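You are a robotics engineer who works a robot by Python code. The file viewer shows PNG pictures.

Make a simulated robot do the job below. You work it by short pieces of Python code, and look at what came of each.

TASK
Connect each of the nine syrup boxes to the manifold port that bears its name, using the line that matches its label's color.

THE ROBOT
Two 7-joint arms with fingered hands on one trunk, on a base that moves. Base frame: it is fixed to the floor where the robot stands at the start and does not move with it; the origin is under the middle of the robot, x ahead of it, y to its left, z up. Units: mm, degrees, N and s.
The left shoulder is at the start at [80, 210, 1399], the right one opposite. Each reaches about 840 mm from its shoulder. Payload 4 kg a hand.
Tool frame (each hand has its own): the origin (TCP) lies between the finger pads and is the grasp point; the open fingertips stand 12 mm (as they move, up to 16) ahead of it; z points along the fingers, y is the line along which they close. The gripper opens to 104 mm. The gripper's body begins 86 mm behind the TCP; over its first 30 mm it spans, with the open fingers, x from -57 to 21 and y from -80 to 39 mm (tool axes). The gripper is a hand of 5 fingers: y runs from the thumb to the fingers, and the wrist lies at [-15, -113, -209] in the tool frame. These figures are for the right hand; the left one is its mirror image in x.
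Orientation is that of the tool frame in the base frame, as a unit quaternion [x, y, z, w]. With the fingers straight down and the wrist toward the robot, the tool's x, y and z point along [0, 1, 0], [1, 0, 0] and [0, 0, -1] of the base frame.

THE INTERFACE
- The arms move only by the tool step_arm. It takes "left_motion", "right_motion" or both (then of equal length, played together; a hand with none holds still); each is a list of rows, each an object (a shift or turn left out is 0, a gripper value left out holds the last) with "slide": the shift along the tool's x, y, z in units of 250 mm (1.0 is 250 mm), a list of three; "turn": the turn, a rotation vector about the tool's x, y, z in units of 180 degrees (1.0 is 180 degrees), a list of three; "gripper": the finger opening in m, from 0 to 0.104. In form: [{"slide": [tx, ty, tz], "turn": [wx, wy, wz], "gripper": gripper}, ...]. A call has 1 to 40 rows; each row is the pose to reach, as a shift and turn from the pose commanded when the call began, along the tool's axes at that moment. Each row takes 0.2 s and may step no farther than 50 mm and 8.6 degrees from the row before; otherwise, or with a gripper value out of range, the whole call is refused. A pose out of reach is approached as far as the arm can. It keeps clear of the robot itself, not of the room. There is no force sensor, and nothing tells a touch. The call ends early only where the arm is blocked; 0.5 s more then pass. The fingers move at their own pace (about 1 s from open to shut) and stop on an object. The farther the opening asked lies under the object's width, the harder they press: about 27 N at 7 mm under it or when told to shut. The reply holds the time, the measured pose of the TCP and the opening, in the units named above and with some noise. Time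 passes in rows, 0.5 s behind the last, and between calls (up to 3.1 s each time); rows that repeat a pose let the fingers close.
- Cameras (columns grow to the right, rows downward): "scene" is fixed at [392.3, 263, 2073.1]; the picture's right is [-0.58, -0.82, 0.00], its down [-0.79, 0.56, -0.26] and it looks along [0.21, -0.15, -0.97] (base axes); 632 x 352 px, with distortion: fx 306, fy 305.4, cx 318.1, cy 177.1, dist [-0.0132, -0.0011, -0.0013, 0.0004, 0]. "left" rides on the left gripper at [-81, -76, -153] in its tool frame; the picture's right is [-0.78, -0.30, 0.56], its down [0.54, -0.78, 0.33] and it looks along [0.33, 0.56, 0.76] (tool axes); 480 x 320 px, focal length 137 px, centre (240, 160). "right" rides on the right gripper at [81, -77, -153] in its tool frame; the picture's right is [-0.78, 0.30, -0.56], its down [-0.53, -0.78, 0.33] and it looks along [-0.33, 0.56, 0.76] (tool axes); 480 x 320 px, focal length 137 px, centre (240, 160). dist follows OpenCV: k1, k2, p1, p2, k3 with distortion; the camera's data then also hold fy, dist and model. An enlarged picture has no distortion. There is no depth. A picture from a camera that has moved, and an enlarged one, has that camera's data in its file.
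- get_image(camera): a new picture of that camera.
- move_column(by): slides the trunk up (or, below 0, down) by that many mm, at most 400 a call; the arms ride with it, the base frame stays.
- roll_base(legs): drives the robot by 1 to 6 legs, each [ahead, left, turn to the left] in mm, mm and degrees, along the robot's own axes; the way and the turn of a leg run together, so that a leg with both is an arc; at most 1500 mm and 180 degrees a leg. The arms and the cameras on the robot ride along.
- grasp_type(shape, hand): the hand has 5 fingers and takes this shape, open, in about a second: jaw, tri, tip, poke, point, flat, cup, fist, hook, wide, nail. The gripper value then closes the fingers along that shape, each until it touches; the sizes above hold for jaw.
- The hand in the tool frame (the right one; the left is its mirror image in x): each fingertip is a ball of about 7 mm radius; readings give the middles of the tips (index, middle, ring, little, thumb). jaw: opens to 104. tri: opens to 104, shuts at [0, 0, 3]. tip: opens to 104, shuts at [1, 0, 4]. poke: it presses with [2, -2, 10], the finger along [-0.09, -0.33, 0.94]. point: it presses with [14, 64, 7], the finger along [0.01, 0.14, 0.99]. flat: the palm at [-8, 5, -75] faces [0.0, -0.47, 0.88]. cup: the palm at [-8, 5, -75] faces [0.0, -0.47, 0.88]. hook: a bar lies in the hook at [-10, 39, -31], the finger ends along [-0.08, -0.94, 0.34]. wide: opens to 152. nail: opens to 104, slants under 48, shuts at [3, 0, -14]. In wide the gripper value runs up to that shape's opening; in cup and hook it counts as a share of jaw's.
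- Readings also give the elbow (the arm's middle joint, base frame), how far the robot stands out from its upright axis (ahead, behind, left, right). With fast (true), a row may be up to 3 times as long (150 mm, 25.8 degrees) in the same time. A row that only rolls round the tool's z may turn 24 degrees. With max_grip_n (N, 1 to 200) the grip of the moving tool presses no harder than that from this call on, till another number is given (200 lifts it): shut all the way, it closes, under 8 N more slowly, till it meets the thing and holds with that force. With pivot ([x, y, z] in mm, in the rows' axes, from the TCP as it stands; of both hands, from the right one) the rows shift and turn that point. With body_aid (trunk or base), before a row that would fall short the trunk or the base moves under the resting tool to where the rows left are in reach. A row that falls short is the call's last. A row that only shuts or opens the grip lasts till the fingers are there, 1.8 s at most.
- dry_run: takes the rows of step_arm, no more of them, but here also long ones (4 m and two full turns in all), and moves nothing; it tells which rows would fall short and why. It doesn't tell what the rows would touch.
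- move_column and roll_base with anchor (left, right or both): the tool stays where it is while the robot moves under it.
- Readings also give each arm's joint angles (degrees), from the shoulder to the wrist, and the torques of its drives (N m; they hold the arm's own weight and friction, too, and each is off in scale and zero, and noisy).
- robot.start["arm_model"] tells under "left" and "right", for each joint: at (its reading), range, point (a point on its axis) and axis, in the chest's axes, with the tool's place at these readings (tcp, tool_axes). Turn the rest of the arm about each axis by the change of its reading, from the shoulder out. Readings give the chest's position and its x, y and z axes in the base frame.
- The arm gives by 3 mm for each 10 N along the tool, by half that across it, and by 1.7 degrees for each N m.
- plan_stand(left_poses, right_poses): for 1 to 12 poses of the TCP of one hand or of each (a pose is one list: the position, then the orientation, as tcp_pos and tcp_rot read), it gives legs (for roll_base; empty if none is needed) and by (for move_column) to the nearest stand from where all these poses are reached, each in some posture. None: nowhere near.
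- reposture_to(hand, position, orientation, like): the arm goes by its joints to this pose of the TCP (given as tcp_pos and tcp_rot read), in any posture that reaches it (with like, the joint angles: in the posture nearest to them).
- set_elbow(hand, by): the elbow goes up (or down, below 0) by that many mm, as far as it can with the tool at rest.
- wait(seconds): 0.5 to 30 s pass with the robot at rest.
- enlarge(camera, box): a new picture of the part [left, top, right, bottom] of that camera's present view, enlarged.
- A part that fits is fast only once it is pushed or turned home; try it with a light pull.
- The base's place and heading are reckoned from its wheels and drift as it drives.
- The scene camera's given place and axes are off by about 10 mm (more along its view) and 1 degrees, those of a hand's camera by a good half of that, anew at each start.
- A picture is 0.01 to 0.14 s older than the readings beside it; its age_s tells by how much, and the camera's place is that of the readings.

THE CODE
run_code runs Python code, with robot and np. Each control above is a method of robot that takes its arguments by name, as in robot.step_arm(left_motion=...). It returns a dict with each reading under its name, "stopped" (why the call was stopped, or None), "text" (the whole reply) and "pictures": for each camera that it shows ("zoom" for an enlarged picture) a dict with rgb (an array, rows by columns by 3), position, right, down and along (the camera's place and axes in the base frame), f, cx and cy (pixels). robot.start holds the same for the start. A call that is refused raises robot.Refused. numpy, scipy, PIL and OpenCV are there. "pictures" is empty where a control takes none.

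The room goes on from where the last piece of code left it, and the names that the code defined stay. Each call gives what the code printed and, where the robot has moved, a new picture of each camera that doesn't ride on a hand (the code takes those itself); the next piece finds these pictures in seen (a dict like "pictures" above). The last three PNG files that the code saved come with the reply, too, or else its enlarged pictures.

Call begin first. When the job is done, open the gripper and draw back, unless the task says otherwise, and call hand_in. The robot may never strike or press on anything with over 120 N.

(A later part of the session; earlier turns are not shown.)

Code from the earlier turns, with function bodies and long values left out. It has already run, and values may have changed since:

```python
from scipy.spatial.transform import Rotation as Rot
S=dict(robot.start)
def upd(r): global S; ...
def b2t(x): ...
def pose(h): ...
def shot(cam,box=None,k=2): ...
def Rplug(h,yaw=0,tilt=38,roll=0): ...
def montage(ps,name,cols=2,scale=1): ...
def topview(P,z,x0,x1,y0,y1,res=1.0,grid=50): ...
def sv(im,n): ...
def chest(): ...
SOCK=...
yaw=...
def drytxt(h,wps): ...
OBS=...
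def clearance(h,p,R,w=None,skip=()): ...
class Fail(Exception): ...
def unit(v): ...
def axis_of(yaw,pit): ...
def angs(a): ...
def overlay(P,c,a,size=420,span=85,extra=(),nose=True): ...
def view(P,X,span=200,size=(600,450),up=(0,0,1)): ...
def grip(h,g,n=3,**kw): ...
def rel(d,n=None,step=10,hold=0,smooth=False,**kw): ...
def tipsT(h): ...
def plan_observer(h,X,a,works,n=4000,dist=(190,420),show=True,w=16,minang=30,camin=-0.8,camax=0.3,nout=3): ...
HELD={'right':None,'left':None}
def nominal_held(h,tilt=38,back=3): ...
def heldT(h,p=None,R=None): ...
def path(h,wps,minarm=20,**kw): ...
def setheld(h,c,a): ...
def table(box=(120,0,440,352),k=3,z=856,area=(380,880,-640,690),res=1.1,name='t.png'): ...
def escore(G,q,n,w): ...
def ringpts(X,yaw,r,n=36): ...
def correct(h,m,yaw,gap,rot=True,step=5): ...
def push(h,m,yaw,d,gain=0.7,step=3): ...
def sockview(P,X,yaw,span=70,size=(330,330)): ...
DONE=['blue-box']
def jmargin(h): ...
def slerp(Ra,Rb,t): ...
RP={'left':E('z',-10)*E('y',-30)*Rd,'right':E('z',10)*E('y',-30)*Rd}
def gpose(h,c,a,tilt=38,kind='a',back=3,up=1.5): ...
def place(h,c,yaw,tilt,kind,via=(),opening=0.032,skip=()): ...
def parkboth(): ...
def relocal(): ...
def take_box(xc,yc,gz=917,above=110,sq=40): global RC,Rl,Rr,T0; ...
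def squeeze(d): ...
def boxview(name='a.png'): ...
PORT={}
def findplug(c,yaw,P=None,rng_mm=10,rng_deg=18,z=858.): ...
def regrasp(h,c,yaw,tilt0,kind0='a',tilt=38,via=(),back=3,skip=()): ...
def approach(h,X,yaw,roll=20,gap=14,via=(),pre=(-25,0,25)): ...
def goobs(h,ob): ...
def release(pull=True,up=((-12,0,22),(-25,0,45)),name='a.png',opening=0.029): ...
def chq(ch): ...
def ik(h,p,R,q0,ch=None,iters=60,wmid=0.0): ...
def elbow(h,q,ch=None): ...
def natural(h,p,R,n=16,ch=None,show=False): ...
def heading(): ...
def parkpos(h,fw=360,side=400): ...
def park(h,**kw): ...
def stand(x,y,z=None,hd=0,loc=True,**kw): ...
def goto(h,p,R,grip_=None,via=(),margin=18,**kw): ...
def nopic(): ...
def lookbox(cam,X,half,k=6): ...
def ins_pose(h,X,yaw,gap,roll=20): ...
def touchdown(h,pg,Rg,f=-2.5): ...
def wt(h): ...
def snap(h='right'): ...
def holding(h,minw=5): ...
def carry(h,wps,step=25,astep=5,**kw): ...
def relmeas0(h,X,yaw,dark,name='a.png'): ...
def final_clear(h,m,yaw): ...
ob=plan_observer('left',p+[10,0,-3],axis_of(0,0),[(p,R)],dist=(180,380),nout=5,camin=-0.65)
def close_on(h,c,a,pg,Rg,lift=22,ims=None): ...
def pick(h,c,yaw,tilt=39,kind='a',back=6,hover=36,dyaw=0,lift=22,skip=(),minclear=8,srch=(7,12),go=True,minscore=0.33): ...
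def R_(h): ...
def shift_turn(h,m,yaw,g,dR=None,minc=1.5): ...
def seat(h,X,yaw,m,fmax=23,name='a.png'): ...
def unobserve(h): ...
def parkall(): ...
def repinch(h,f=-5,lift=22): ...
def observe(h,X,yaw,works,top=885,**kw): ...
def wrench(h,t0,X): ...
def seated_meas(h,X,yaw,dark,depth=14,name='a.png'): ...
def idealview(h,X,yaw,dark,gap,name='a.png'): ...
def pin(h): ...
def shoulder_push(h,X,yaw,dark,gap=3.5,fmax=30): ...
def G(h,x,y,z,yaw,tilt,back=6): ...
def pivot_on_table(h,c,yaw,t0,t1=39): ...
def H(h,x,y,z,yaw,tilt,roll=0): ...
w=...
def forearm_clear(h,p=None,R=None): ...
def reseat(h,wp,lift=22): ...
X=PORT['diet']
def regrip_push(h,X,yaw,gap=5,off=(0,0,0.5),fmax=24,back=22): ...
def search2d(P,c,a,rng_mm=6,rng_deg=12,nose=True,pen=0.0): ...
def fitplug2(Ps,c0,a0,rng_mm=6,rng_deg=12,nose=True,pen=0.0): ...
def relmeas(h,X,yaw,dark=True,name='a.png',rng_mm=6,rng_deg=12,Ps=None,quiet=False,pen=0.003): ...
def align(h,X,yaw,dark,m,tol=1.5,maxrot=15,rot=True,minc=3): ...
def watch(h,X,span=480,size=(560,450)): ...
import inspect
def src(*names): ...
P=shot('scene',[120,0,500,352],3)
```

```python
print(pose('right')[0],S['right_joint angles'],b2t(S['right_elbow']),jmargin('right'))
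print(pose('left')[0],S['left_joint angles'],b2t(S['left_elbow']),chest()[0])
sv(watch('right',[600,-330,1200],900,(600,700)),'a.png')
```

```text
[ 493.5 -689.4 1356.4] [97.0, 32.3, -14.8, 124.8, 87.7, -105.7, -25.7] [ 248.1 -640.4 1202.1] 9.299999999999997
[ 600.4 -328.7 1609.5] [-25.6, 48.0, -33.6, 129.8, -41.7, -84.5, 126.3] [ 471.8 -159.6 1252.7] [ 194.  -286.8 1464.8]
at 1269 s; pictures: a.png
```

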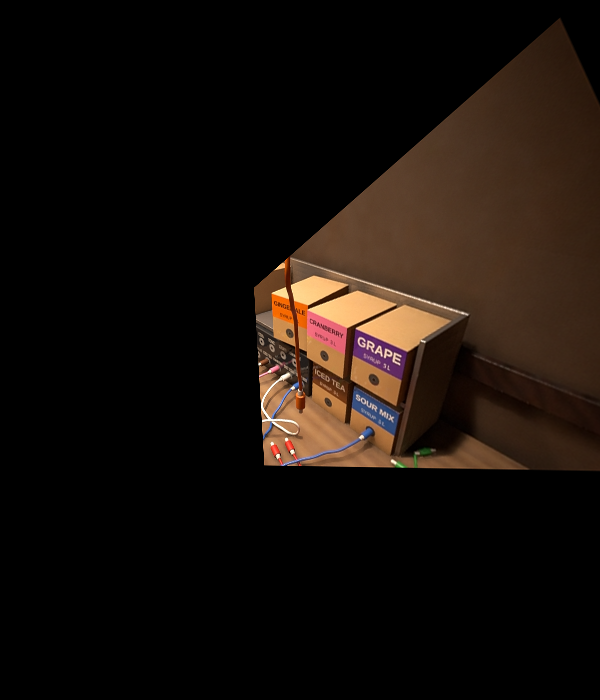

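```python
stand(190,60,None,0,loc=False);print(holding('left'))
for wp in [H('left',560,200,1610,-30,110),H('left',540,480,1610,-10,110)]:
    print(drytxt('left',[wp])[:200])
carry('left',[H('left',560,200,1610,-30,110),H('left',540,480,1600,-10,110)],step=15,astep=3)
P=shot('scene',[120,60,500,352],2);sv(P.rgb,'s.png')
```

```text
chest [ 189.6   57.9 1464.9] heading -0.2
15.4
left hand would fall short: row 1 (row 1: the arm would meet the robot's body; short by 65.0 mm and 7.0 degrees; the last pose is in reach with the trunk moved by -150.0 mm; with body_aid the robot lo
left hand would fall short: row 1 (row 1: the arm would meet the robot's body; short by 348.0 mm and 30.0 degrees; another posture of the arm reaches the last pose; with body_aid the robot looks for a
Traceback (most recent call last):
  File "code141", line 4, in <module>
    carry('left',[H('left',560,200,1610,-30,110),H('left',540,480,1600,-10,110)],step=15,astep=3)
    ~~~~~^^^^^^^^^^^^^^^^^^^^^^^^^^^^^^^^^^^^^^^^^^^^^^^^^^^^^^^^^^^^^^^^^^^^^^^^^^^^^^^^^^^^^^^^
  File "code89", line 9, in carry
    path(h,[wp],step=step,astep=astep,quiet=True,**kw);ws.append(holding(h))
    ~~~~^^^^^^^^^^^^^^^^^^^^^^^^^^^^^^^^^^^^^^^^^^^^^^
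  File "code44", line 13, in path
    return _path(h,wps,**kw)
  File "code20", line 35, in path
    if 'every row is in reach' not in t: raise Fail(t)
                                         ^^^^^^^^^^^^^
Fail: left hand would fall short: row 1 (row 1: the arm would meet the robot's body; short by 65.0 mm and 7.0 degrees; the last pose is in reach with the trunk moved by -150.0 mm; with body_aid the robot looks for a place from which the rows are in reach)
at 1273 s; pictures: scene
```

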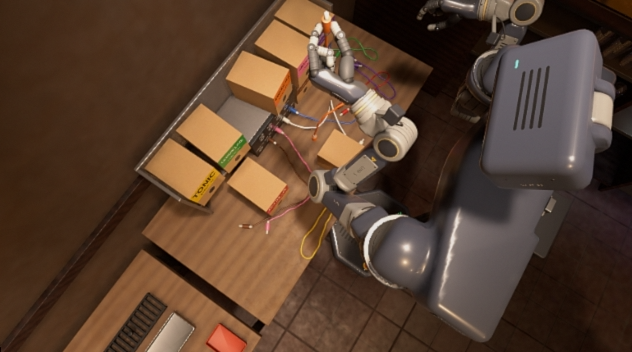

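```python
print(pose('left')[0],S['left_joint angles'])
for wps in ([H('left',680,150,1610,-35,105),H('left',680,400,1610,-15,100),H('left',620,540,1560,0,90),H('left',560,540,1420,-15,70)],
            [H('left',680,150,1610,-35,105),H('left',680,400,1610,-15,100),H('left',640,540,1560,10,90),H('left',600,540,1420,0,70)],):
    print(drytxt('left',wps)[:300])
```

```text
[ 593.9   16.6 1610.2] [-25.5, 47.9, -33.6, 129.8, -41.9, -84.3, 126.4]
every row is in reach
every row is in reach
at 1273 s; pictures: scene
```

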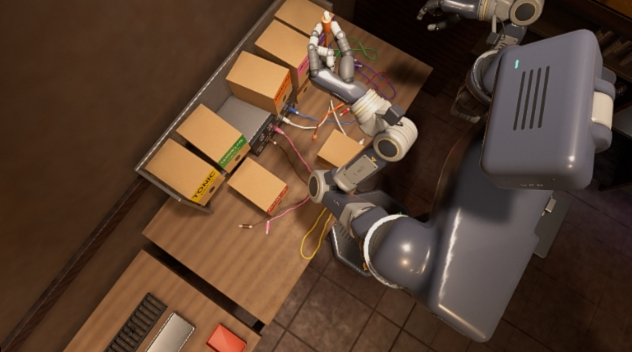

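```python
carry('left',[H('left',680,150,1610,-35,105),H('left',680,400,1610,-15,100),H('left',620,540,1560,0,90),H('left',590,540,1480,-8,80)],step=15,astep=3)
P=shot('scene',[120,60,500,352],2);sv(P.rgb,'s.png');sv(watch('right',[580,400,1050],900,(700,600)),'a.png')
```

```text
carried, w [14.0, 14.9, 15.0, 14.9] J [47, 35, 18, 131, 29, -90, 68]
at 1291 s; pictures: scene, s.png, a.png
```

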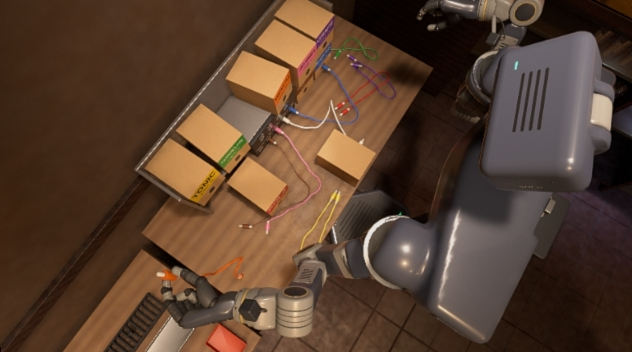

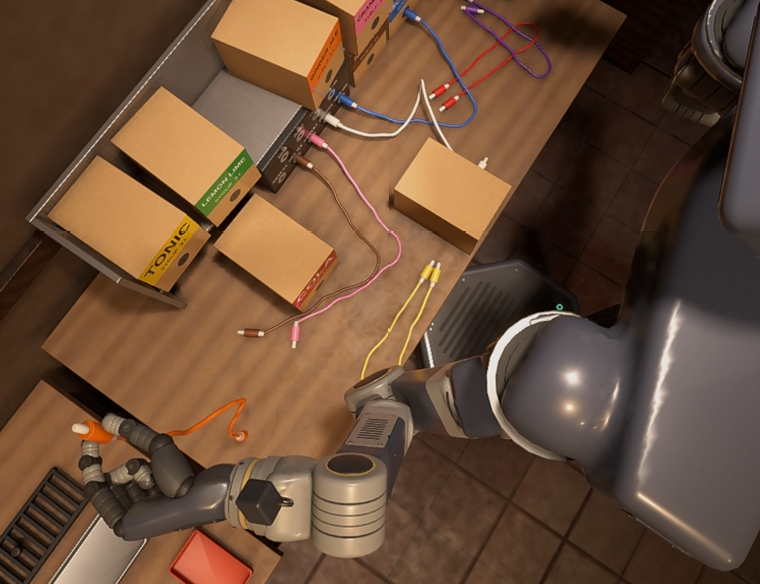

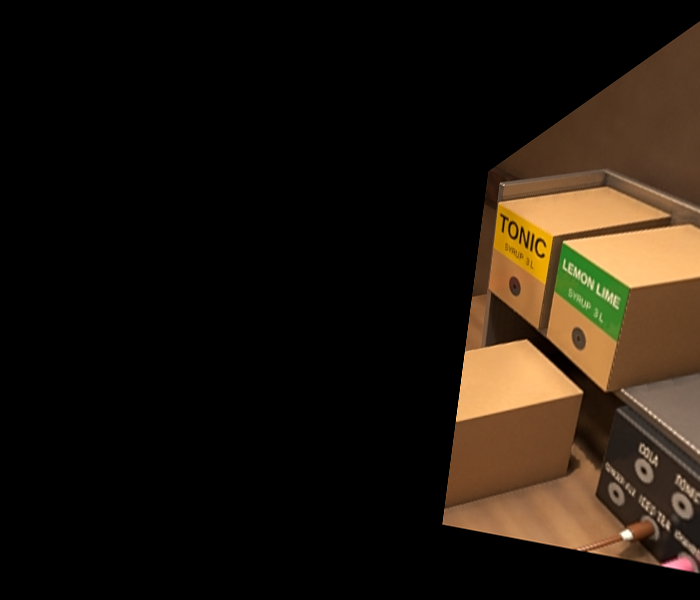

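```python
carry('left',[H('left',600,530,1435,-10,72),H('left',610,440,1390,-15,65)],step=15,astep=3)
upd(robot.move_column(by=-80.));print(pose('left')[0])
carry('left',[H('left',615,290,1220,-20,52),H('left',640,170,1110,-15,42)],step=15,astep=3)
P=shot('scene',[120,60,500,352],2);sv(P.rgb,'s.png')
```

```text
carried, w [14.9, 14.9] J [37, 20, 8, 140, 17, -91, 65]
[ 609.5  442.4 1310.2]
Traceback (most recent call last):
  File "code144", line 3, in <module>
    carry('left',[H('left',615,290,1220,-20,52),H('left',640,170,1110,-15,42)],step=15,astep=3)
    ~~~~~^^^^^^^^^^^^^^^^^^^^^^^^^^^^^^^^^^^^^^^^^^^^^^^^^^^^^^^^^^^^^^^^^^^^^^^^^^^^^^^^^^^^^^
  File "code89", line 9, in carry
    path(h,[wp],step=step,astep=astep,quiet=True,**kw);ws.append(holding(h))
    ~~~~^^^^^^^^^^^^^^^^^^^^^^^^^^^^^^^^^^^^^^^^^^^^^^
  File "code44", line 13, in path
    return _path(h,wps,**kw)
  File "code20", line 35, in path
    if 'every row is in reach' not in t: raise Fail(t)
                                         ^^^^^^^^^^^^^
Fail: left hand would fall short: row 1 (row 1: the arm would meet the robot's body; short by 115.0 mm and 9.0 degrees; another posture of the arm reaches the last pose; with body_aid the robot looks for a place from which the rows are in reach)
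at 1300 s; pictures: scene
```

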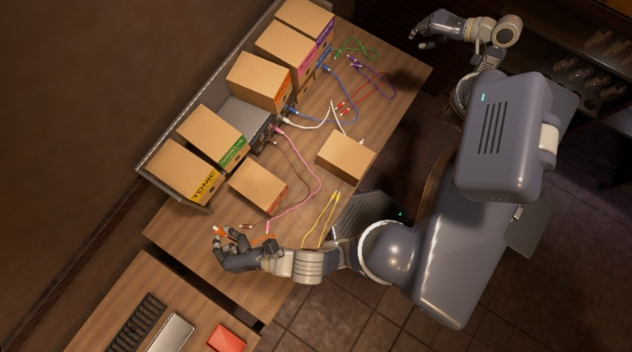

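```python
for wps in ([H('left',660,290,1220,-25,50),H('left',670,170,1110,-15,42)],
            [H('left',630,290,1220,-45,45),H('left',660,170,1110,-25,40)],
            [H('left',690,290,1220,-20,50),H('left',690,170,1110,-10,42)],):
    print(drytxt('left',wps)[:300])
X,yaw=PORT['ginger'];w=ins_pose('left',X,yaw,14,20);print(w[0],clearance('left',*w,12));natural('left',*w,show=3)
print(HELD['left'])
sv(watch('left',[580,480,900],600,(700,600)),'a.png')
```

```text
every row is in reach
every row is in reach
every row is in reach
Traceback (most recent call last):
  File "code145", line 5, in <module>
    X,yaw=PORT['ginger'];w=ins_pose('left',X,yaw,14,20);print(w[0],clearance('left',*w,12));natural('left',*w,show=3)
    ^^^^^
ValueError: too many values to unpack (expected 2)
at 1300 s; pictures: scene
```

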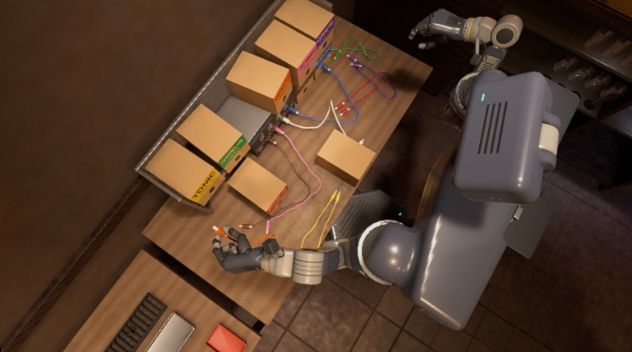

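```python
print(PORT,SOCK)
carry('left',[H('left',660,290,1220,-25,50),H('left',660,150,1110,-15,42)],step=15,astep=3)
X=np.array(PORT['ginger']);yaw=.6
for r in (0,10,20,30):
    w=ins_pose('left',X,yaw,-14,r);print(r,w[0],clearance('left',*w,12));natural('left',*w,show=2)
c1,a1=heldT('left');A=lookbox('left',c1+a1*8,40);montage([overlay(A,c1,a1,size=400)],'a.png',1)
P=shot('scene',[120,60,500,352],2);sv(P.rgb,'s.png')
```

```text
{'cola': array([814.2, 107. , 943.5]), 'tonic': array([814.7,  53. , 943.5]), 'grape': array([815.3,  -1. , 943.5]), 'lemon': array([815.9, -55. , 943.5]), 'ginger': array([813.9, 134. , 883.5]), 'tea': array([814.5,  80. , 883.5]), 'cran': array([815. ,  26. , 883.5]), 'diet': array([815.6, -28. , 883.5]), 'sour': array([816.2, -82. , 883.5])} {'tonic': (array([ 811. ,  378.6, 1040.3]), 0.5), 'lemon': (array([ 807.9,  236.5, 1040.1]), -3.2), 'ginger': (array([ 806.6,  -47.2, 1038.9]), 9.4), 'cran': (array([ 798.5, -189.9, 1038.1]), 0.7), 'grape': (array([ 811. , -327.6, 1038.4]), 0.5), 'tea': (array([ 817.7, -192. ,  883.3]), 0.7), 'sour': (array([ 819.7, -333.2,  882.5]), 0.6), 'cola': (array([618.9, 273.5, 883.5]), -2), 'diet': (array([602.4,  47.7, 882.8]), 0.4)}
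carried, w [14.9, 14.9] J [-12, 13, -32, 110, -46, -101, 117]
0 [791.5 133.8 887. ] (np.float64(13.5), 'ginger', 20)
    1 6 [-19.  42. -47.  29. -21. -77. 166.] [ 452.  215. 1154.]
    1 6 [-19.  42. -47.  29. -21. -77. 166.] [ 452.  215. 1154.]
10 [791.5 134.4 886.9] (np.float64(15.1), 'lower', 0)
    6 9 [-12.  37. -44.  41. -20. -73. 163.] [ 435.  243. 1137.]
    6 10 [-13.  36. -41.  41. -22. -73. 162.] [ 432.  240. 1135.]
20 [791.5 134.9 886.7] (np.float64(8.9), 'cola', 4)
    14 15 [-10.  31. -31.  49. -23. -67. 157.] [ 406.  250. 1120.]
    14 18 [-15.  30. -22.  49. -27. -66. 154.] [ 398.  238. 1116.]
30 [791.5 135.5 886.5] (np.float64(1.6), 'cola', 4)
    21 21 [ -8.  27. -24.  55. -18. -61. 151.] [ 386.  256. 1110.]
    21 23 [-11.  26. -19.  55. -20. -61. 149.] [ 383.  249. 1109.]
at 1307 s; pictures: scene, a.png, s.png
```

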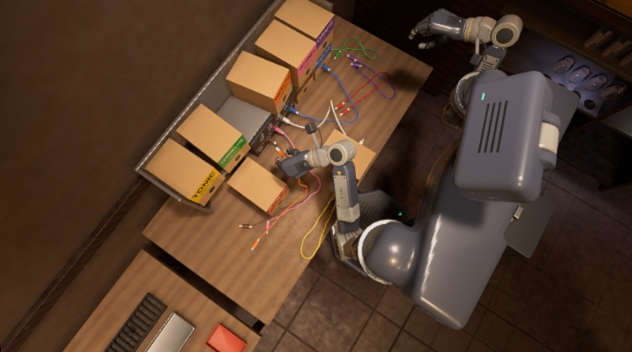

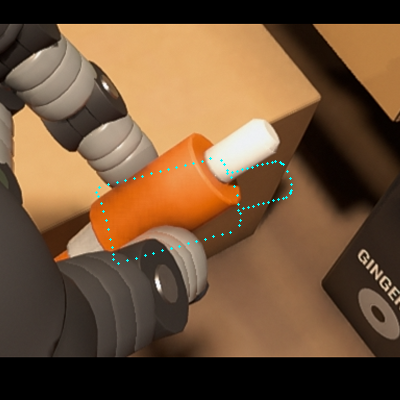

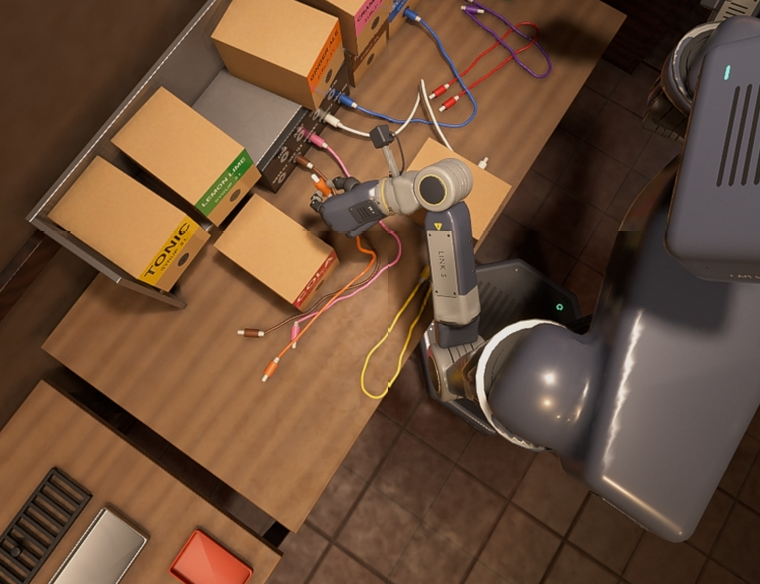

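```python
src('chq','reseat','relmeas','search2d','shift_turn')
w=ins_pose('left',X,yaw,-14,15)
for y in(0,60,130,200):
    for z in(1300,1345,1385):
        print(y,z,end=' ');natural('left',*w,ch=(200,y,z,0),show=1,n=8)
```

```text
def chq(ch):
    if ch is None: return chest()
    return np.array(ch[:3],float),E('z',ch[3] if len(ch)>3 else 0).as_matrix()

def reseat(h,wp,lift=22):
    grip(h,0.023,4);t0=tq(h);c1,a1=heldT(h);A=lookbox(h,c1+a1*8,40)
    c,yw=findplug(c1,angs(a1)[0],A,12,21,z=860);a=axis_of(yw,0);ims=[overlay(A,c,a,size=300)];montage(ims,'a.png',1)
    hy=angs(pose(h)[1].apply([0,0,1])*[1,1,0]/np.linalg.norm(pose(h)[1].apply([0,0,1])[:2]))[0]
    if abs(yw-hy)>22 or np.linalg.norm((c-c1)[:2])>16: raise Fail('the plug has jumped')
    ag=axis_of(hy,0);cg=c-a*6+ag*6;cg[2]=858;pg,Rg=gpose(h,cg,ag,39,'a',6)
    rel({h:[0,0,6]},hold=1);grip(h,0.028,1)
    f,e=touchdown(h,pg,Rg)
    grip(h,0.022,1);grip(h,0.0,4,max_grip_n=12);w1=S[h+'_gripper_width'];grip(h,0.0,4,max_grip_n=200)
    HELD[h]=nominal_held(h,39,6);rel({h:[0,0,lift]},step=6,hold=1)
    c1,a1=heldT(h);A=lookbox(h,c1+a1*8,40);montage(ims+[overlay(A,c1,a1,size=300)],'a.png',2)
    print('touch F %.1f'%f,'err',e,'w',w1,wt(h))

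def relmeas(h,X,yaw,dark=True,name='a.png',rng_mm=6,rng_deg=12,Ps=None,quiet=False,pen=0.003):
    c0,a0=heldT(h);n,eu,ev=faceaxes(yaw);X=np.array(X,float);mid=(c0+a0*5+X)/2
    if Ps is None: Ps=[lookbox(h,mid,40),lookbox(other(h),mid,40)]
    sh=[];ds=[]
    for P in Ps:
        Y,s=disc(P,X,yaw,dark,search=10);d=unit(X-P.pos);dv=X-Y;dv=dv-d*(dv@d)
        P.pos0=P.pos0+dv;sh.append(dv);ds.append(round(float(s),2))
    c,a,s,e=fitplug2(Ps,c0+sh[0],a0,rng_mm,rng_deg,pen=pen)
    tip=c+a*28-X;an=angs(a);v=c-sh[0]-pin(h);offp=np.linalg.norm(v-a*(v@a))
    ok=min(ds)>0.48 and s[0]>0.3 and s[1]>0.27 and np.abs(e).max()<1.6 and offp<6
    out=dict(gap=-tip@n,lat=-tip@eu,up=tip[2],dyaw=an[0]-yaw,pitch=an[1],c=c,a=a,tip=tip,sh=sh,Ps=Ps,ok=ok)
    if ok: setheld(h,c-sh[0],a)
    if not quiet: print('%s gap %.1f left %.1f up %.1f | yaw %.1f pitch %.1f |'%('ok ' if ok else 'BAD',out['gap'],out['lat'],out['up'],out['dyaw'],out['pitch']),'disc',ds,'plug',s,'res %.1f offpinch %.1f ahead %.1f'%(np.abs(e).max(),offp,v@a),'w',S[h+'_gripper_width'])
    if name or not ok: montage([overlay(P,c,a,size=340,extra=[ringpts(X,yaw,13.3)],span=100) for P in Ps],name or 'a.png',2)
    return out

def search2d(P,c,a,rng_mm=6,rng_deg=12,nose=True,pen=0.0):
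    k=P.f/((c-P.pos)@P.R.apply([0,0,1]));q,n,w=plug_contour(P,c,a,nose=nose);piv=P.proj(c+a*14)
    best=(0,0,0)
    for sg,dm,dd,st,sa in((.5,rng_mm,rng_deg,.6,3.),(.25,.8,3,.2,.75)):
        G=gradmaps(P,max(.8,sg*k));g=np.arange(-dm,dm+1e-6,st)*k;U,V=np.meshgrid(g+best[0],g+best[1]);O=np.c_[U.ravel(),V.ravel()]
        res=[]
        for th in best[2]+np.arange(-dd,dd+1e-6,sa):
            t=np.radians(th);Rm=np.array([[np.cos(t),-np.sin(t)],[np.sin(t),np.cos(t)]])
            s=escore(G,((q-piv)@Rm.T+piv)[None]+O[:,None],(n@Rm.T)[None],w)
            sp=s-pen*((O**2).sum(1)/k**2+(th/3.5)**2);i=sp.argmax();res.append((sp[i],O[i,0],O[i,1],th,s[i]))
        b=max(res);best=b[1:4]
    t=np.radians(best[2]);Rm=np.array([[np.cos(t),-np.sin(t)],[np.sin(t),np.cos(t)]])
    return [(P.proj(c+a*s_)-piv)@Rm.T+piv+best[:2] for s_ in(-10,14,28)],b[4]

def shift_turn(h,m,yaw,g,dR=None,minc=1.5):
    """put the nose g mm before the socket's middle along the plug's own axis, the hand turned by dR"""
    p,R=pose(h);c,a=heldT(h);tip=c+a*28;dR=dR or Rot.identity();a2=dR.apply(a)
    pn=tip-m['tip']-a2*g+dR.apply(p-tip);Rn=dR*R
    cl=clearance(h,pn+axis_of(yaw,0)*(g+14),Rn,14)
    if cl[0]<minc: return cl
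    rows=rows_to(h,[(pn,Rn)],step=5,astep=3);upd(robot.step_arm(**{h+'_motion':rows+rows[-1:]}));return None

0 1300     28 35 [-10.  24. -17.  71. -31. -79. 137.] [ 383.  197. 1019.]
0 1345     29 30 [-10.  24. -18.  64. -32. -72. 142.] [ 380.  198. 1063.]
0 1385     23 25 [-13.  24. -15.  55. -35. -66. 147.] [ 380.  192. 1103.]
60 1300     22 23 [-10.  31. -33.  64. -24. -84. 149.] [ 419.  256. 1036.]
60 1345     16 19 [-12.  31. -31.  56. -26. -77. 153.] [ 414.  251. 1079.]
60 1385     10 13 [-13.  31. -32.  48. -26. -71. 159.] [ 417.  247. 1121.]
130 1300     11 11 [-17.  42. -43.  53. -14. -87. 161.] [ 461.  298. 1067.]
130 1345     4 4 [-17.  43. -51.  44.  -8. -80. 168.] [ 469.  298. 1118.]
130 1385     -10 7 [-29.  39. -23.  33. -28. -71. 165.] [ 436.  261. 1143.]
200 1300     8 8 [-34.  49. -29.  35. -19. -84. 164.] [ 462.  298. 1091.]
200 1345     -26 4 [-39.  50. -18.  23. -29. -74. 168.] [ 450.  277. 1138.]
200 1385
at 1307 s; pictures: none, as the robot has not moved
```

```python
stand(200,-20,1365,0,anchor='left');print(pose('left')[0],holding('left'),S['left_joint angles'],S['right_joint angles'],pose('right')[0])
q=natural('right',*pose('right'),show=3)
nopic()
```

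```text
drift [1.2, -2.64, 0.05] n 304 med 0.18
chest [ 200.   -16.6 1366.3] heading -0.7
[ 661.6  152.4 1110.8] 14.9 [-3.1, 4.1, -25.3, 121.8, -43.9, -92.9, 103.5] [96.6, 31.6, -14.5, 124.5, 87.4, -106.0, -26.2] [ 498.1 -420.5 1254.2]
    8 8 [  99.   32.  -18.  125.   88. -104.  -26.] [ 245. -369. 1102.]
    5 5 [  88.   31.   -5.  125.   84. -110.  -26.] [ 277. -366. 1099.]
    4 4 [ 103.   33.  -23.  125.   89. -102.  -26.] [ 232. -371. 1105.]
at 1311 s; pictures: scene, n.png
```

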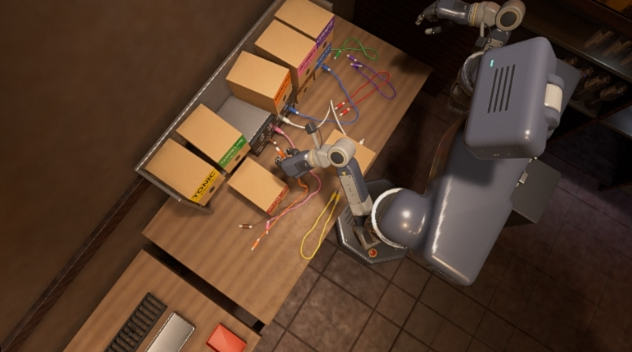

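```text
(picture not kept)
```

```python
def pivotmeas(h,name='a.png',set_=True,A=None):
    """plug pose in the pinch: pivot about the pinch line, slide along the plug, small shifts"""
    cn,an=nominal_held(h,39,6);p,R=pose(h);piv=np.array([0,0,3.8])
    if A is None: A=lookbox(h,p+R.apply(cn+an*8),40)
    res=[];sg=np.sign(np.cross(an,[0,1,0])@R.inv().apply([0,0,1]))
    up=lambda th:Rot.from_rotvec(np.array([0,1,0])*np.radians(th)*(1 if (Rot.from_rotvec([0,.1,0]).apply(an)-an)@Rplug(h,0,39).inv().apply([0,0,1])>0 else -1))
    for th in np.arange(-30,46,7.5):
        a=up(th).apply(an);c=piv+a*6;cT,aT=p+R.apply(c),R.apply(a)
        u,s=search2d(A,cT,aT,7,4.5,pen=.001);res.append((s,th,u,cT,aT))
    s,th,u,cT,aT=max(res,key=lambda r:r[0])
    # put the three fitted image points on the plane through the pinch that is square to the pinch line
    ny=R.apply([0,1,0]);o=p+R.apply(piv);q=[]
    for v in u:
        r=A.ray(*v);q.append(r[0]+r[1]*((o-r[0])@ny)/(r[1]@ny))
    a=unit(q[2]-q[0]);c=q[1]-a*14;al=R.inv().apply(a);a0=Rplug(h,0,39).apply(al);v=c-o
    print('pivot (nose up) %.1f'%angs(a0)[1],'coarse',th,'ahead %.1f off %.1f len %.1f score %.2f'%(v@a,np.linalg.norm(v-a*(v@a)),np.linalg.norm(q[2]-q[0]),s),[round(r[0],2) for r in res])
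    if name: montage([overlay(A,c,a,size=400)],name,1)
    if set_: setheld(h,c,a)
    return angs(a0)[1]
pivotmeas('left',set_=False)
```

```text
pivot (nose up) 43.2 coarse 45.0 ahead 6.0 off 2.7 len 37.2 score 0.51 [np.float64(0.27), np.float64(0.22), np.float64(0.22), np.float64(0.22), np.float64(0.25), np.float64(0.34), np.float64(0.36), np.float64(0.42), np.float64(0.47), np.float64(0.5), np.float64(0.51)]
at 1311 s; pictures: a.png
```

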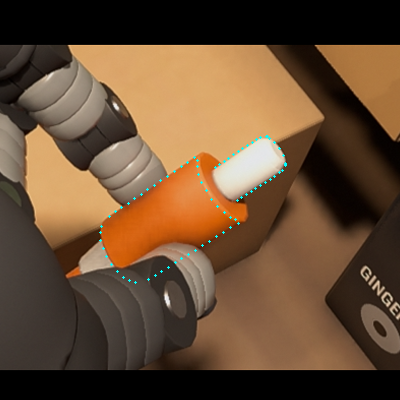

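```python
def reseat2(h,z0=858,lift=22):
    grip(h,0.023,4);c1,a1=heldT(h);A=lookbox(h,c1+a1*8,40)
    c,yw=findplug(c1,angs(a1)[0],A,12,21,z=z0+2);a=axis_of(yw,0);ims=[overlay(A,c,a,size=300)];montage(ims,'a.png',1)
    hy=angs(pose(h)[1].apply([0,0,1])*[1,1,0]/np.linalg.norm(pose(h)[1].apply([0,0,1])[:2]))[0]
    if abs(yw-hy)>22 or np.linalg.norm((c-c1)[:2])>16: raise Fail('the plug has jumped')
    ag=axis_of(hy,0);cg=c-a*6+ag*6;cg[2]=z0;pg,Rg=gpose(h,cg,ag,39,'a',6)
    rel({h:[0,0,6]},hold=1);grip(h,0.028,1)
    f,e=touchdown(h,pg,Rg)
    grip(h,0.022,1);grip(h,0.0,4,max_grip_n=12);w1=S[h+'_gripper_width'];grip(h,0.0,4,max_grip_n=200)
    HELD[h]=nominal_held(h,39,6);rel({h:[0,0,lift]},step=6,hold=1)
    c1,a1=heldT(h);A=lookbox(h,c1+a1*8,40);montage(ims+[overlay(A,c1,a1,size=300)],'a.png',2)
    print('touch F %.1f'%f,'err',e,'w',w1,wt(h))
h='left'
pg,Rg=G(h,745,262,990,0,39)
print(clearance(h,pg,Rg,30,('cola',)))
carry(h,[(pg+[-45,-10,80],Rg),(pg+[0,0,40],Rg)],step=12,astep=3)
c1,a1=heldT(h);A=lookbox(h,c1+a1*8,40);montage([overlay(A,c1,a1,size=400)],'a.png',1)
P=shot('scene',[160,100,371,276],3);sv(P.rgb,'s.png')
```

```text
(np.float64(59.3), 'lemon', 0)
carried, w [14.9, 14.9] J [6, 11, -15, 99, -41, -82, 110]
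at 1315 s; pictures: scene, a.png, s.png
```

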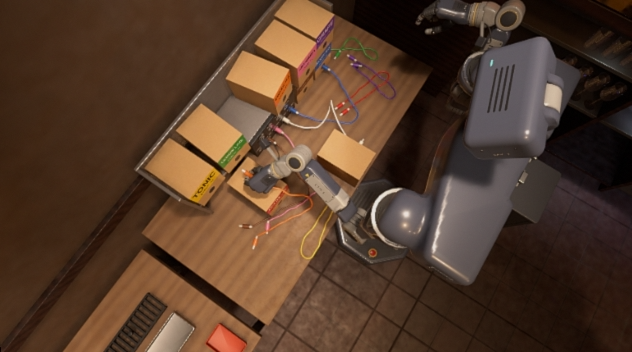

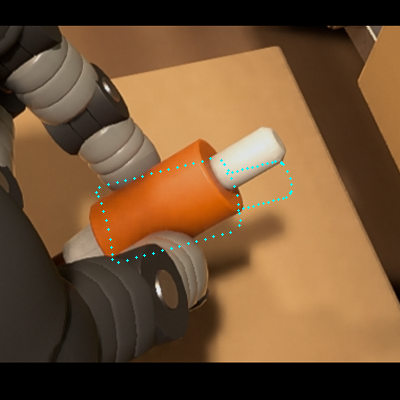

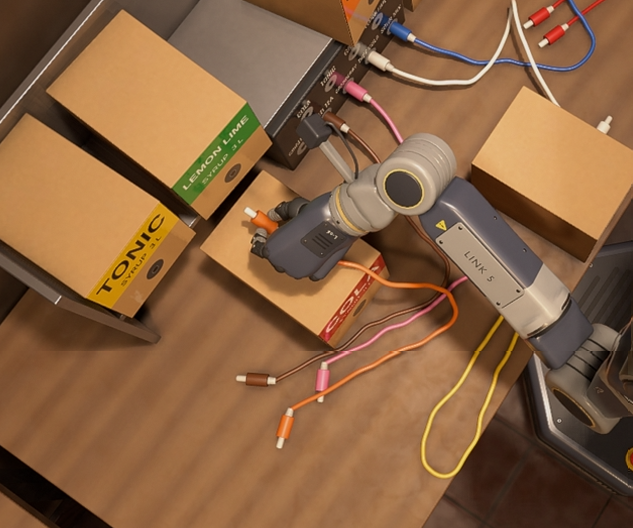

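```python
print(touchdown(h,pg,Rg,-2.5),wt(h),tipsT(h)[[0,4],2])
c1,a1=heldT(h);A=lookbox(h,c1+a1*8,40);montage([overlay(A,c1,a1,size=400)],'a.png',1)
```

```text
(np.float64(-3.404726153083508), array([0.3, 0.3, 1.7])) w 13.9 tips [[-2.2, 9.9, 2.9], [-3.3, -12.1, 2.7]] [995.3 996.3]
at 1321 s; pictures: scene, a.png
```

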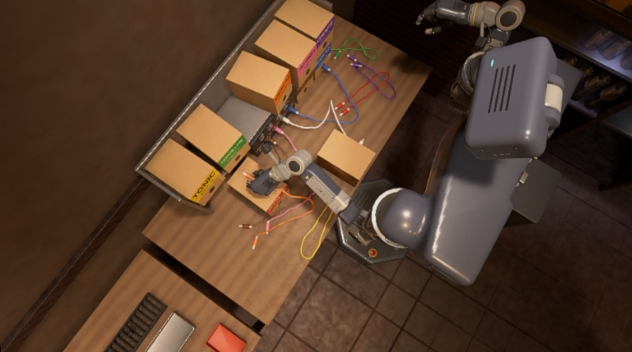

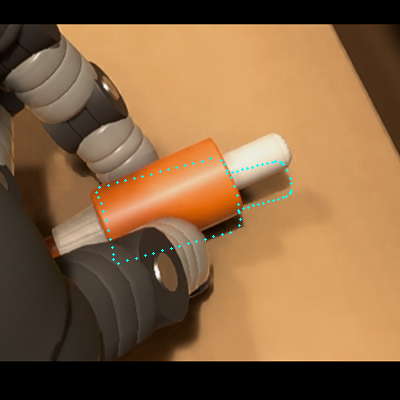

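```python
reseat2(h,990)
```

```text
found [746.1 264.8 992. ] yaw 8.5 score 0.46
touch F -5.1 err [0.1 0.4 2.6] w 18.0 w 14.9 tips [[-0.9, 10.8, 3.1], [0.1, -16.1, 2.7]]
at 1333 s; pictures: scene, a.png
```

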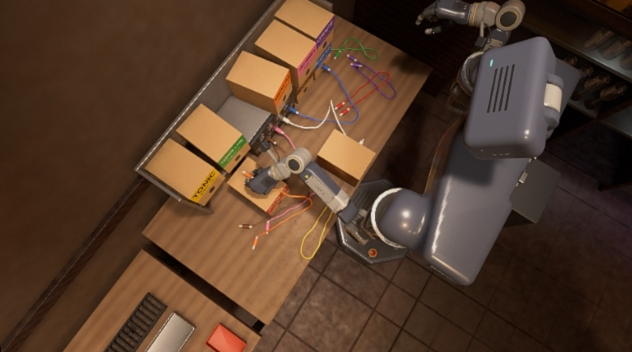

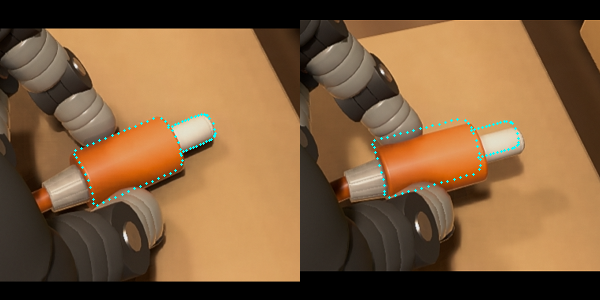

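```python
X=PORT['ginger'];yaw=.6
w1,w2=approach(h,X,yaw,roll=15,via=[H(h,720,200,1030,0,39,5),H(h,705,135,1010,0,39,10),H(h,715,130,950,0,39,15)],pre=(-25,-3,25))
print(holding(h),S['left_joint angles'])
goto('right',np.array([600,-300,1200.]),RP['right'],grip_=0.0)
observe('right',X,yaw,[w1,w2])
m=relmeas0(h,X,yaw,False)
P=shot('scene',[160,100,371,276],3);sv(P.rgb,'s.png')
```

```text
clear (np.float64(13.5), 'cola', 4) (np.float64(13.2), 'cola', 4)
left at [761.9 135.  884.8] err [-1.6  0.8 -1.6] ang 0.6 clear (np.float64(13.5), 'cola', 4) J [-5, 17, -21, 69, -33, -71, 143] elbow [ 350.  196. 1070.]
14.1 [-4.9, 16.6, -20.9, 69.4, -33.1, -70.7, 142.8]
right at [758.  -99.2 942. ] err [ 2.3  2.7 -4.7] ang 0.4 clear (np.float64(38.7), 'table', 20) J [50, 8, -58, 77, 82, -35, -132] elbow [ 283. -264. 1066.]
observer camera [ 578. -158.  947.]
ok  gap 14.7 left 3.0 up 2.0 | yaw 3.8 pitch 3.6 | disc [0.86, 0.81] plug [0.51, 0.49] res 0.2 offpinch 1.2 ahead 8.4 w 16.1
at 1343 s; pictures: scene, a.png, s.png
```

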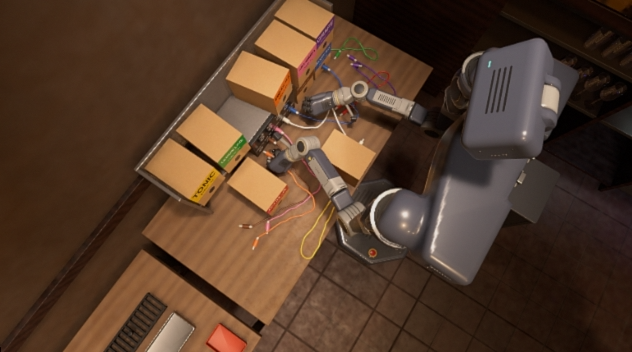

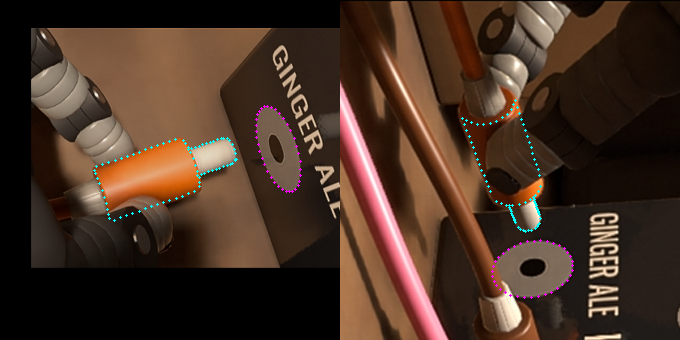

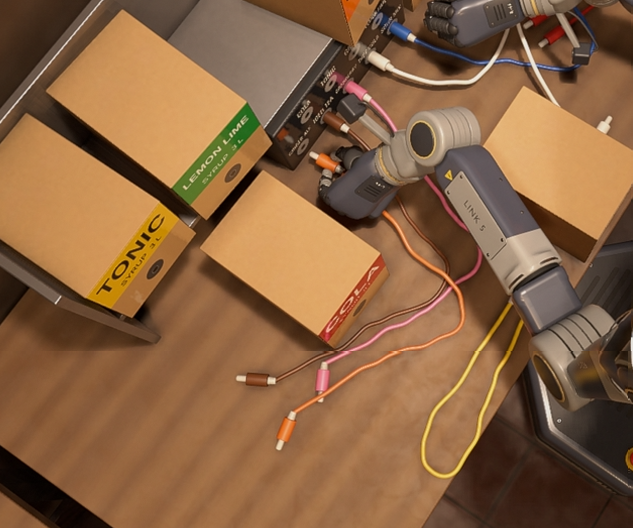

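```python
m=align(h,X,yaw,False,m)
seat(h,X,yaw,m)
```

```text
ok  gap 8.2 left -4.9 up 0.0 | yaw -4.4 pitch 1.3 | disc [0.82, 0.69] plug [0.51, 0.45] res 0.0 offpinch 2.2 ahead 7.0 w 15.6
ok  gap 6.1 left 1.4 up 0.1 | yaw -3.7 pitch 1.0 | disc [0.91, 0.69] plug [0.54, 0.42] res 0.0 offpinch 2.4 ahead 6.1 w 15.1
push (N, depth) [(3, 3.9), (4, 3.8), (3, 6.9), (9, 8.8), (13, 10.8), (10, 14.2), (17, 14.7)] F [16.6  0.7 -4.2] w 13.0
at 1354 s; pictures: scene, a.png
```

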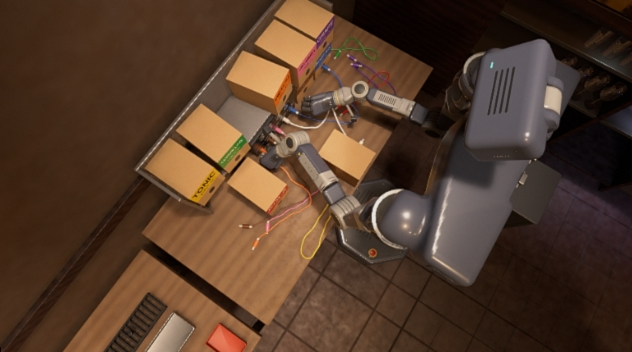

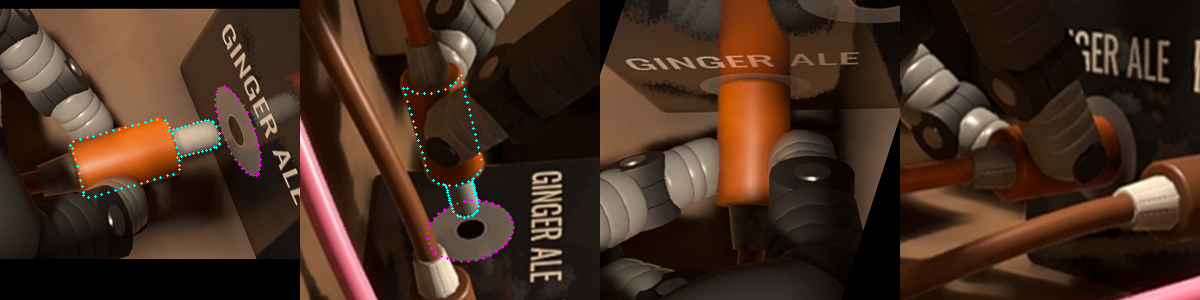

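```python
release()
```

```text
pull [16.6, -1.8, -4.7] moved -3.3
at 1368 s; pictures: scene, a.png
```

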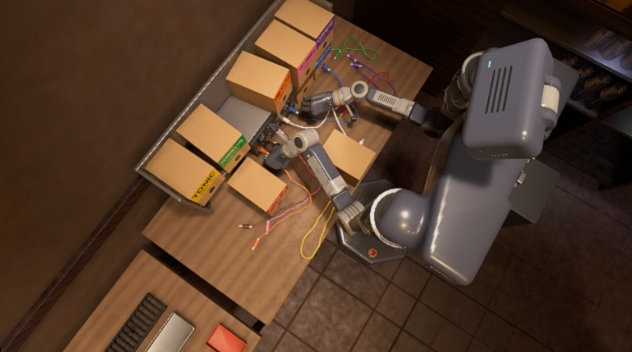

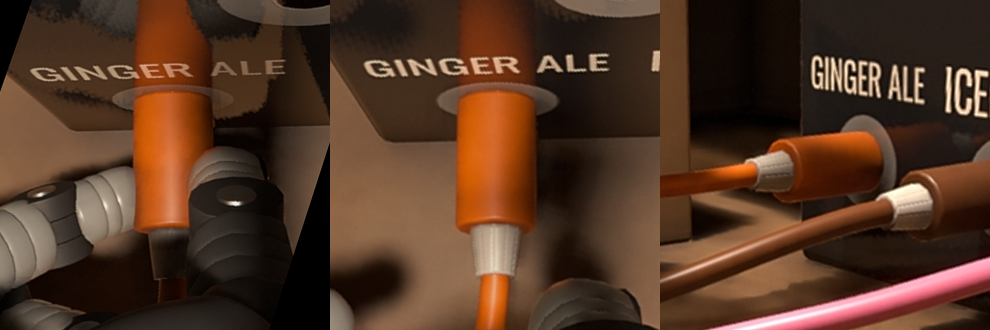

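```python
DONE.append('orange-port') if isinstance(DONE,list) else DONE.add('orange-port')
rel({'left':[-10,-5,60]},step=15);rel({'right':[-20,-15,80]},step=15)
parkall()
P=table((140,20,480,300),3)
for k in('cola','tonic','grape','lemon'):
    for hh in('left','right'):
        HELD[hh]=nominal_held(hh,39,6)
        print(k,hh,[(r,float(clearance(hh,*ins_pose(hh,PORT[k],.6,-14,r),12)[0]),clearance(hh,*ins_pose(hh,PORT[k],.6,-14,r),12)[1]) for r in(-20,0,20,40)])
        HELD[hh]=None
```

```text
(reposture: left hand would fall short: row 2 (row 2: the arm would meet the robot's body; short by 10 )
left at [ 546.2  321.4 1255. ] J [94, 30, -25, 135, 79, -98, -16] elbow [ 266.  325. 1094.]
cola left [(-20, 9.2, 'ginger'), (0, 9.7, 'ginger'), (20, 14.8, 'lower'), (40, 14.8, 'lower')]
cola right [(-20, -3.2, 'cola'), (0, 14.6, 'lower'), (20, 14.6, 'lower'), (40, 12.7, 'ginger')]
tonic left [(-20, 14.3, 'lower'), (0, 9.2, 'ginger'), (20, 9.8, 'ginger'), (40, 14.2, 'lower')]
tonic right [(-20, 11.4, 'cola'), (0, 14.0, 'lower'), (20, 14.0, 'lower'), (40, 9.4, 'ginger')]
grape left [(-20, 9.0, 'cran'), (0, 13.7, 'lower'), (20, 9.3, 'ginger'), (40, 11.4, 'ginger')]
grape right [(-20, 13.4, 'lower'), (0, 13.4, 'lower'), (20, 9.6, 'ginger'), (40, 9.1, 'ginger')]
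lemon left [(-20, 8.5, 'cran'), (0, 9.0, 'cran'), (20, 13.1, 'lower'), (40, 9.4, 'ginger')]
lemon right [(-20, 12.9, 'lower'), (0, 9.7, 'ginger'), (20, 9.0, 'ginger'), (40, 12.9, 'lower')]
at 1390 s; pictures: scene, t.png
```

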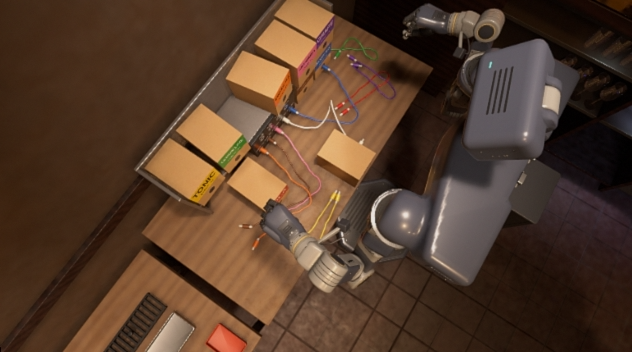

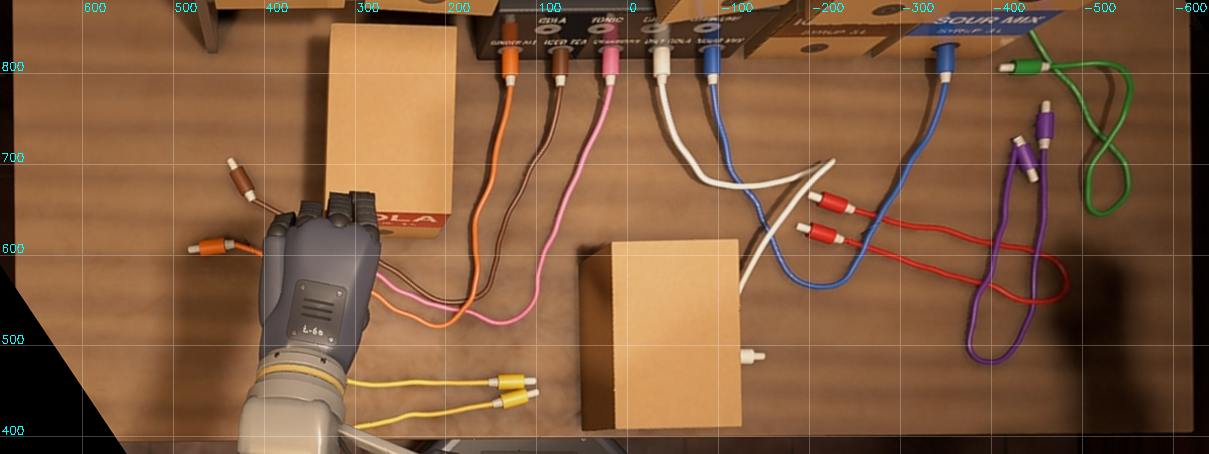

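```python
P=lookbox('scene',[620,-420,858],53);A=lookbox('right',[640,-420,858],50,4)
montage([topview(P,858,460,830,-580,-180,.6,100),topview(A,858,460,830,-580,-180,.6,100)],'a.png',2)
```

```text
at 1393 s; pictures: a.png
```

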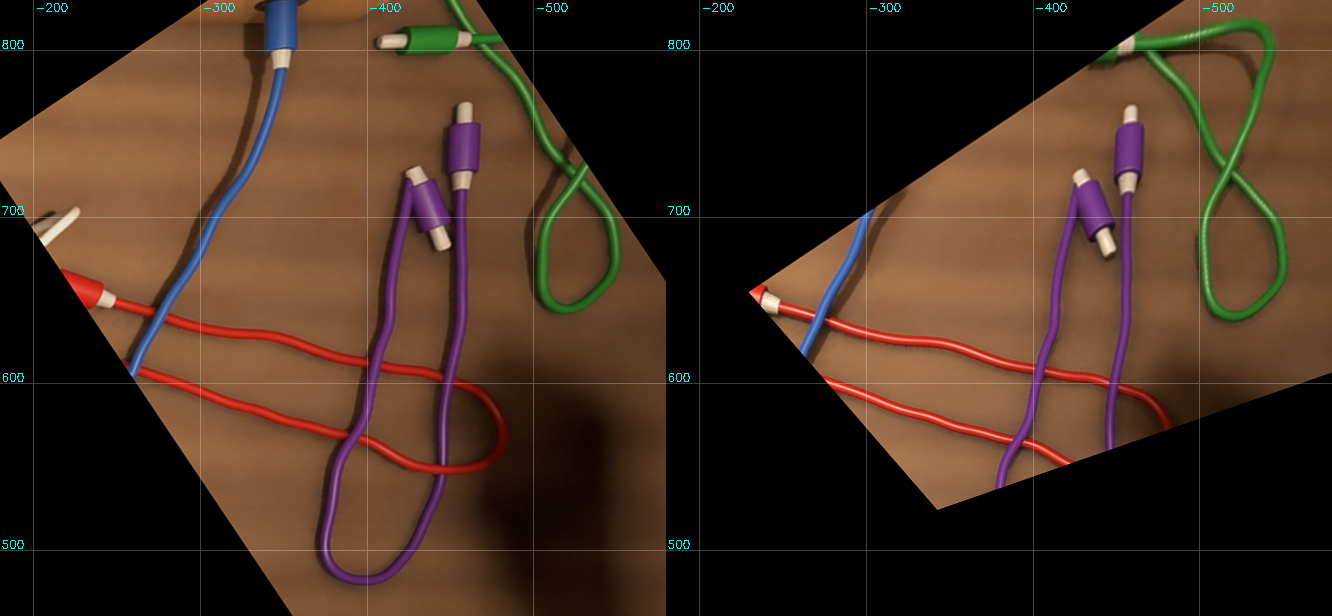

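```python
c,yw=findplug([742,-458],0)
pg,Rg=G('right',c[0],c[1],858,yw,39);print(clearance('right',pg,Rg,34,('table',)))
for y in(-60,-150,-240):
    for z in(1300,1365):
        print(y,z,end=' ');natural('right',pg,Rg,ch=(200,y,z,0),show=1,n=8)
        print('     top',end=' ');natural('right',*H('right',680,-450,1480,10,100),ch=(200,y,z,0),show=1,n=8)
nopic()
```

```text
found [ 740.4 -458.3  858. ] yaw -1.6 score 0.56
(np.float64(80.5), 'sideR', 1)
-60 1300     35 61 [ 34.   9. -25.  81. -37. -54. 110.] [ 295. -293. 1001.]
     top     23 23 [ 52.  64. -22. 124.  11. -83. 117.] [ 430. -482. 1150.]
-60 1365     35 51 [ 26.   9. -17.  68. -45. -44. 121.] [ 300. -288. 1066.]
     top     17 17 [ 62.  50. -35. 130.   6. -72. 122.] [ 368. -471. 1160.]
-150 1300     35 48 [ 23.   8. -30.  82. -44. -65. 124.] [ 294. -379. 1000.]
     top     18 18 [  3.  61.   1. 129. -24. -90.  91.] [ 529. -372. 1136.]
-150 1365     35 38 [ 18.   8. -25.  69. -49. -57. 134.] [ 298. -376. 1065.]
     top     12 12 [ 50.  58. -47. 135. -11. -91. 134.] [ 426. -560. 1196.]
-240 1300     35 36 [  9.  12. -35.  79. -44. -79. 136.] [ 321. -469. 1003.]
     top     21 21 [-19.  60.  -3. 126. -48. -88.  93.] [ 513. -370. 1133.]
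-240 1365     29 29 [-17.  11.  -3.  65. -53. -67. 143.] [ 313. -441. 1067.]
     top     15 15 [ 14.  52. -39. 132. -39. -98. 121.] [ 493. -517. 1167.]
at 1395 s; pictures: n.png
```

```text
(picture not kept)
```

```python
stand(200,-110,1365,0)
h='right';pg,Rg=G(h,c[0],c[1],858,yw,39)
goto(h,pg+[-30,0,170],Rg,grip_=0.034)
print(S['right_joint angles'],natural(h,pg,Rg))
pick(h,c,yw)
```

```text
drift [-1.44, -0.96, -0.24] n 496 med 0.35
chest [ 202.9 -113.4 1362.4] heading -0.5
right at [ 701.  -455.  1036.8] err [-1.1  3.1  4.3] ang 0.1 clear (np.float64(106.9), 'grape', 1) J [62, 12, -66, 106, -32, -80, 108] elbow [ 284. -378. 1067.]
[62.4, 11.5, -66.5, 105.8, -31.6, -80.2, 108.0] [ -8.1   7.1  13.   70.2 -51.3 -48.7 124.7]
plug [ 741.1 -458.   860. ] yaw -1.6 score 0.53
touch F -6.6 err [ 1.9 -0.5 -0.8] w 17.7 w 15.8 tips [[-0.1, 12.1, 2.8], [1.6, -13.7, 2.4]]
at 1419 s; pictures: scene, a.png
```

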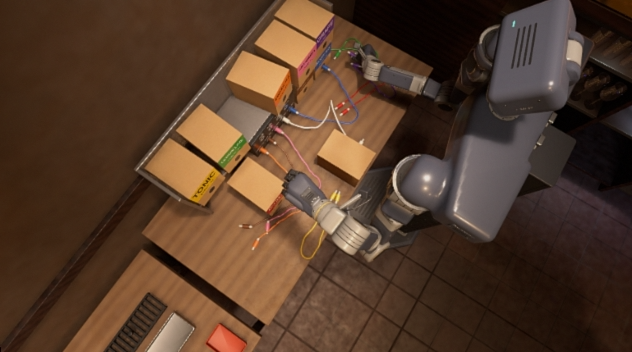

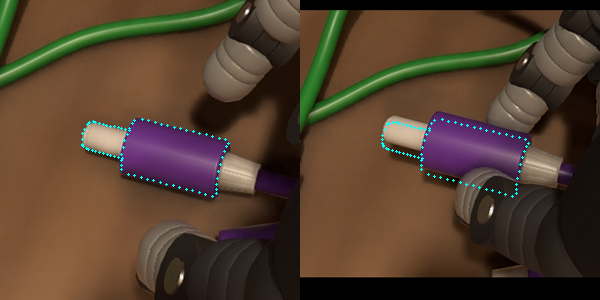

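```python
lifts=[H(h,720,-458,960,0,50),H(h,690,-460,1080,5,65),H(h,670,-460,1200,10,80),H(h,660,-460,1330,15,95),H(h,670,-460,1480,20,105)]
print(drytxt(h,lifts)[:300])
goto('left',np.array([560,60,1200.]),RP['left'],grip_=0.0)
ob=plan_observer('left',[580,-440,900],np.array([1.,0,0]),[pose(h)]+lifts[:4],dist=(380,560),camin=-.5,camax=.3,nout=5,minang=0)
print(goobs('left',ob))
carry(h,lifts[:2],step=10,astep=3)
montage([watch('left',[600,-430,930],520),view(lookbox('scene',[600,-430,900],53),[600,-430,900],420,(560,450),up=(1,0,0))],'a.png',2)
```

```text
every row is in reach
  (reposture: left hand would fall short: row 1 (row 1: the arm would meet the robot's body; short by 12 )
Traceback (most recent call last):
  File "code160", line 3, in <module>
    goto('left',np.array([560,60,1200.]),RP['left'],grip_=0.0)
    ~~~~^^^^^^^^^^^^^^^^^^^^^^^^^^^^^^^^^^^^^^^^^^^^^^^^^^^^^^
  File "code81", line 21, in goto
    try: path(h,list(via)+[(p,R)],grip=grip_,quiet=True,**kw)
         ~~~~^^^^^^^^^^^^^^^^^^^^^^^^^^^^^^^^^^^^^^^^^^^^^^^^
  File "code44", line 13, in path
    return _path(h,wps,**kw)
  File "code20", line 35, in path
    if 'every row is in reach' not in t: raise Fail(t)
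                                         ^^^^^^^^^^^^^
Fail: left hand would fall short: row 1 (row 1: the arm would meet the robot's body; short by 122.0 mm and 0.0 degrees; the last pose is in reach with the trunk moved by 100.0 mm; with body_aid the robot looks for a place from which the rows are in reach)
at 1419 s; pictures: scene
```

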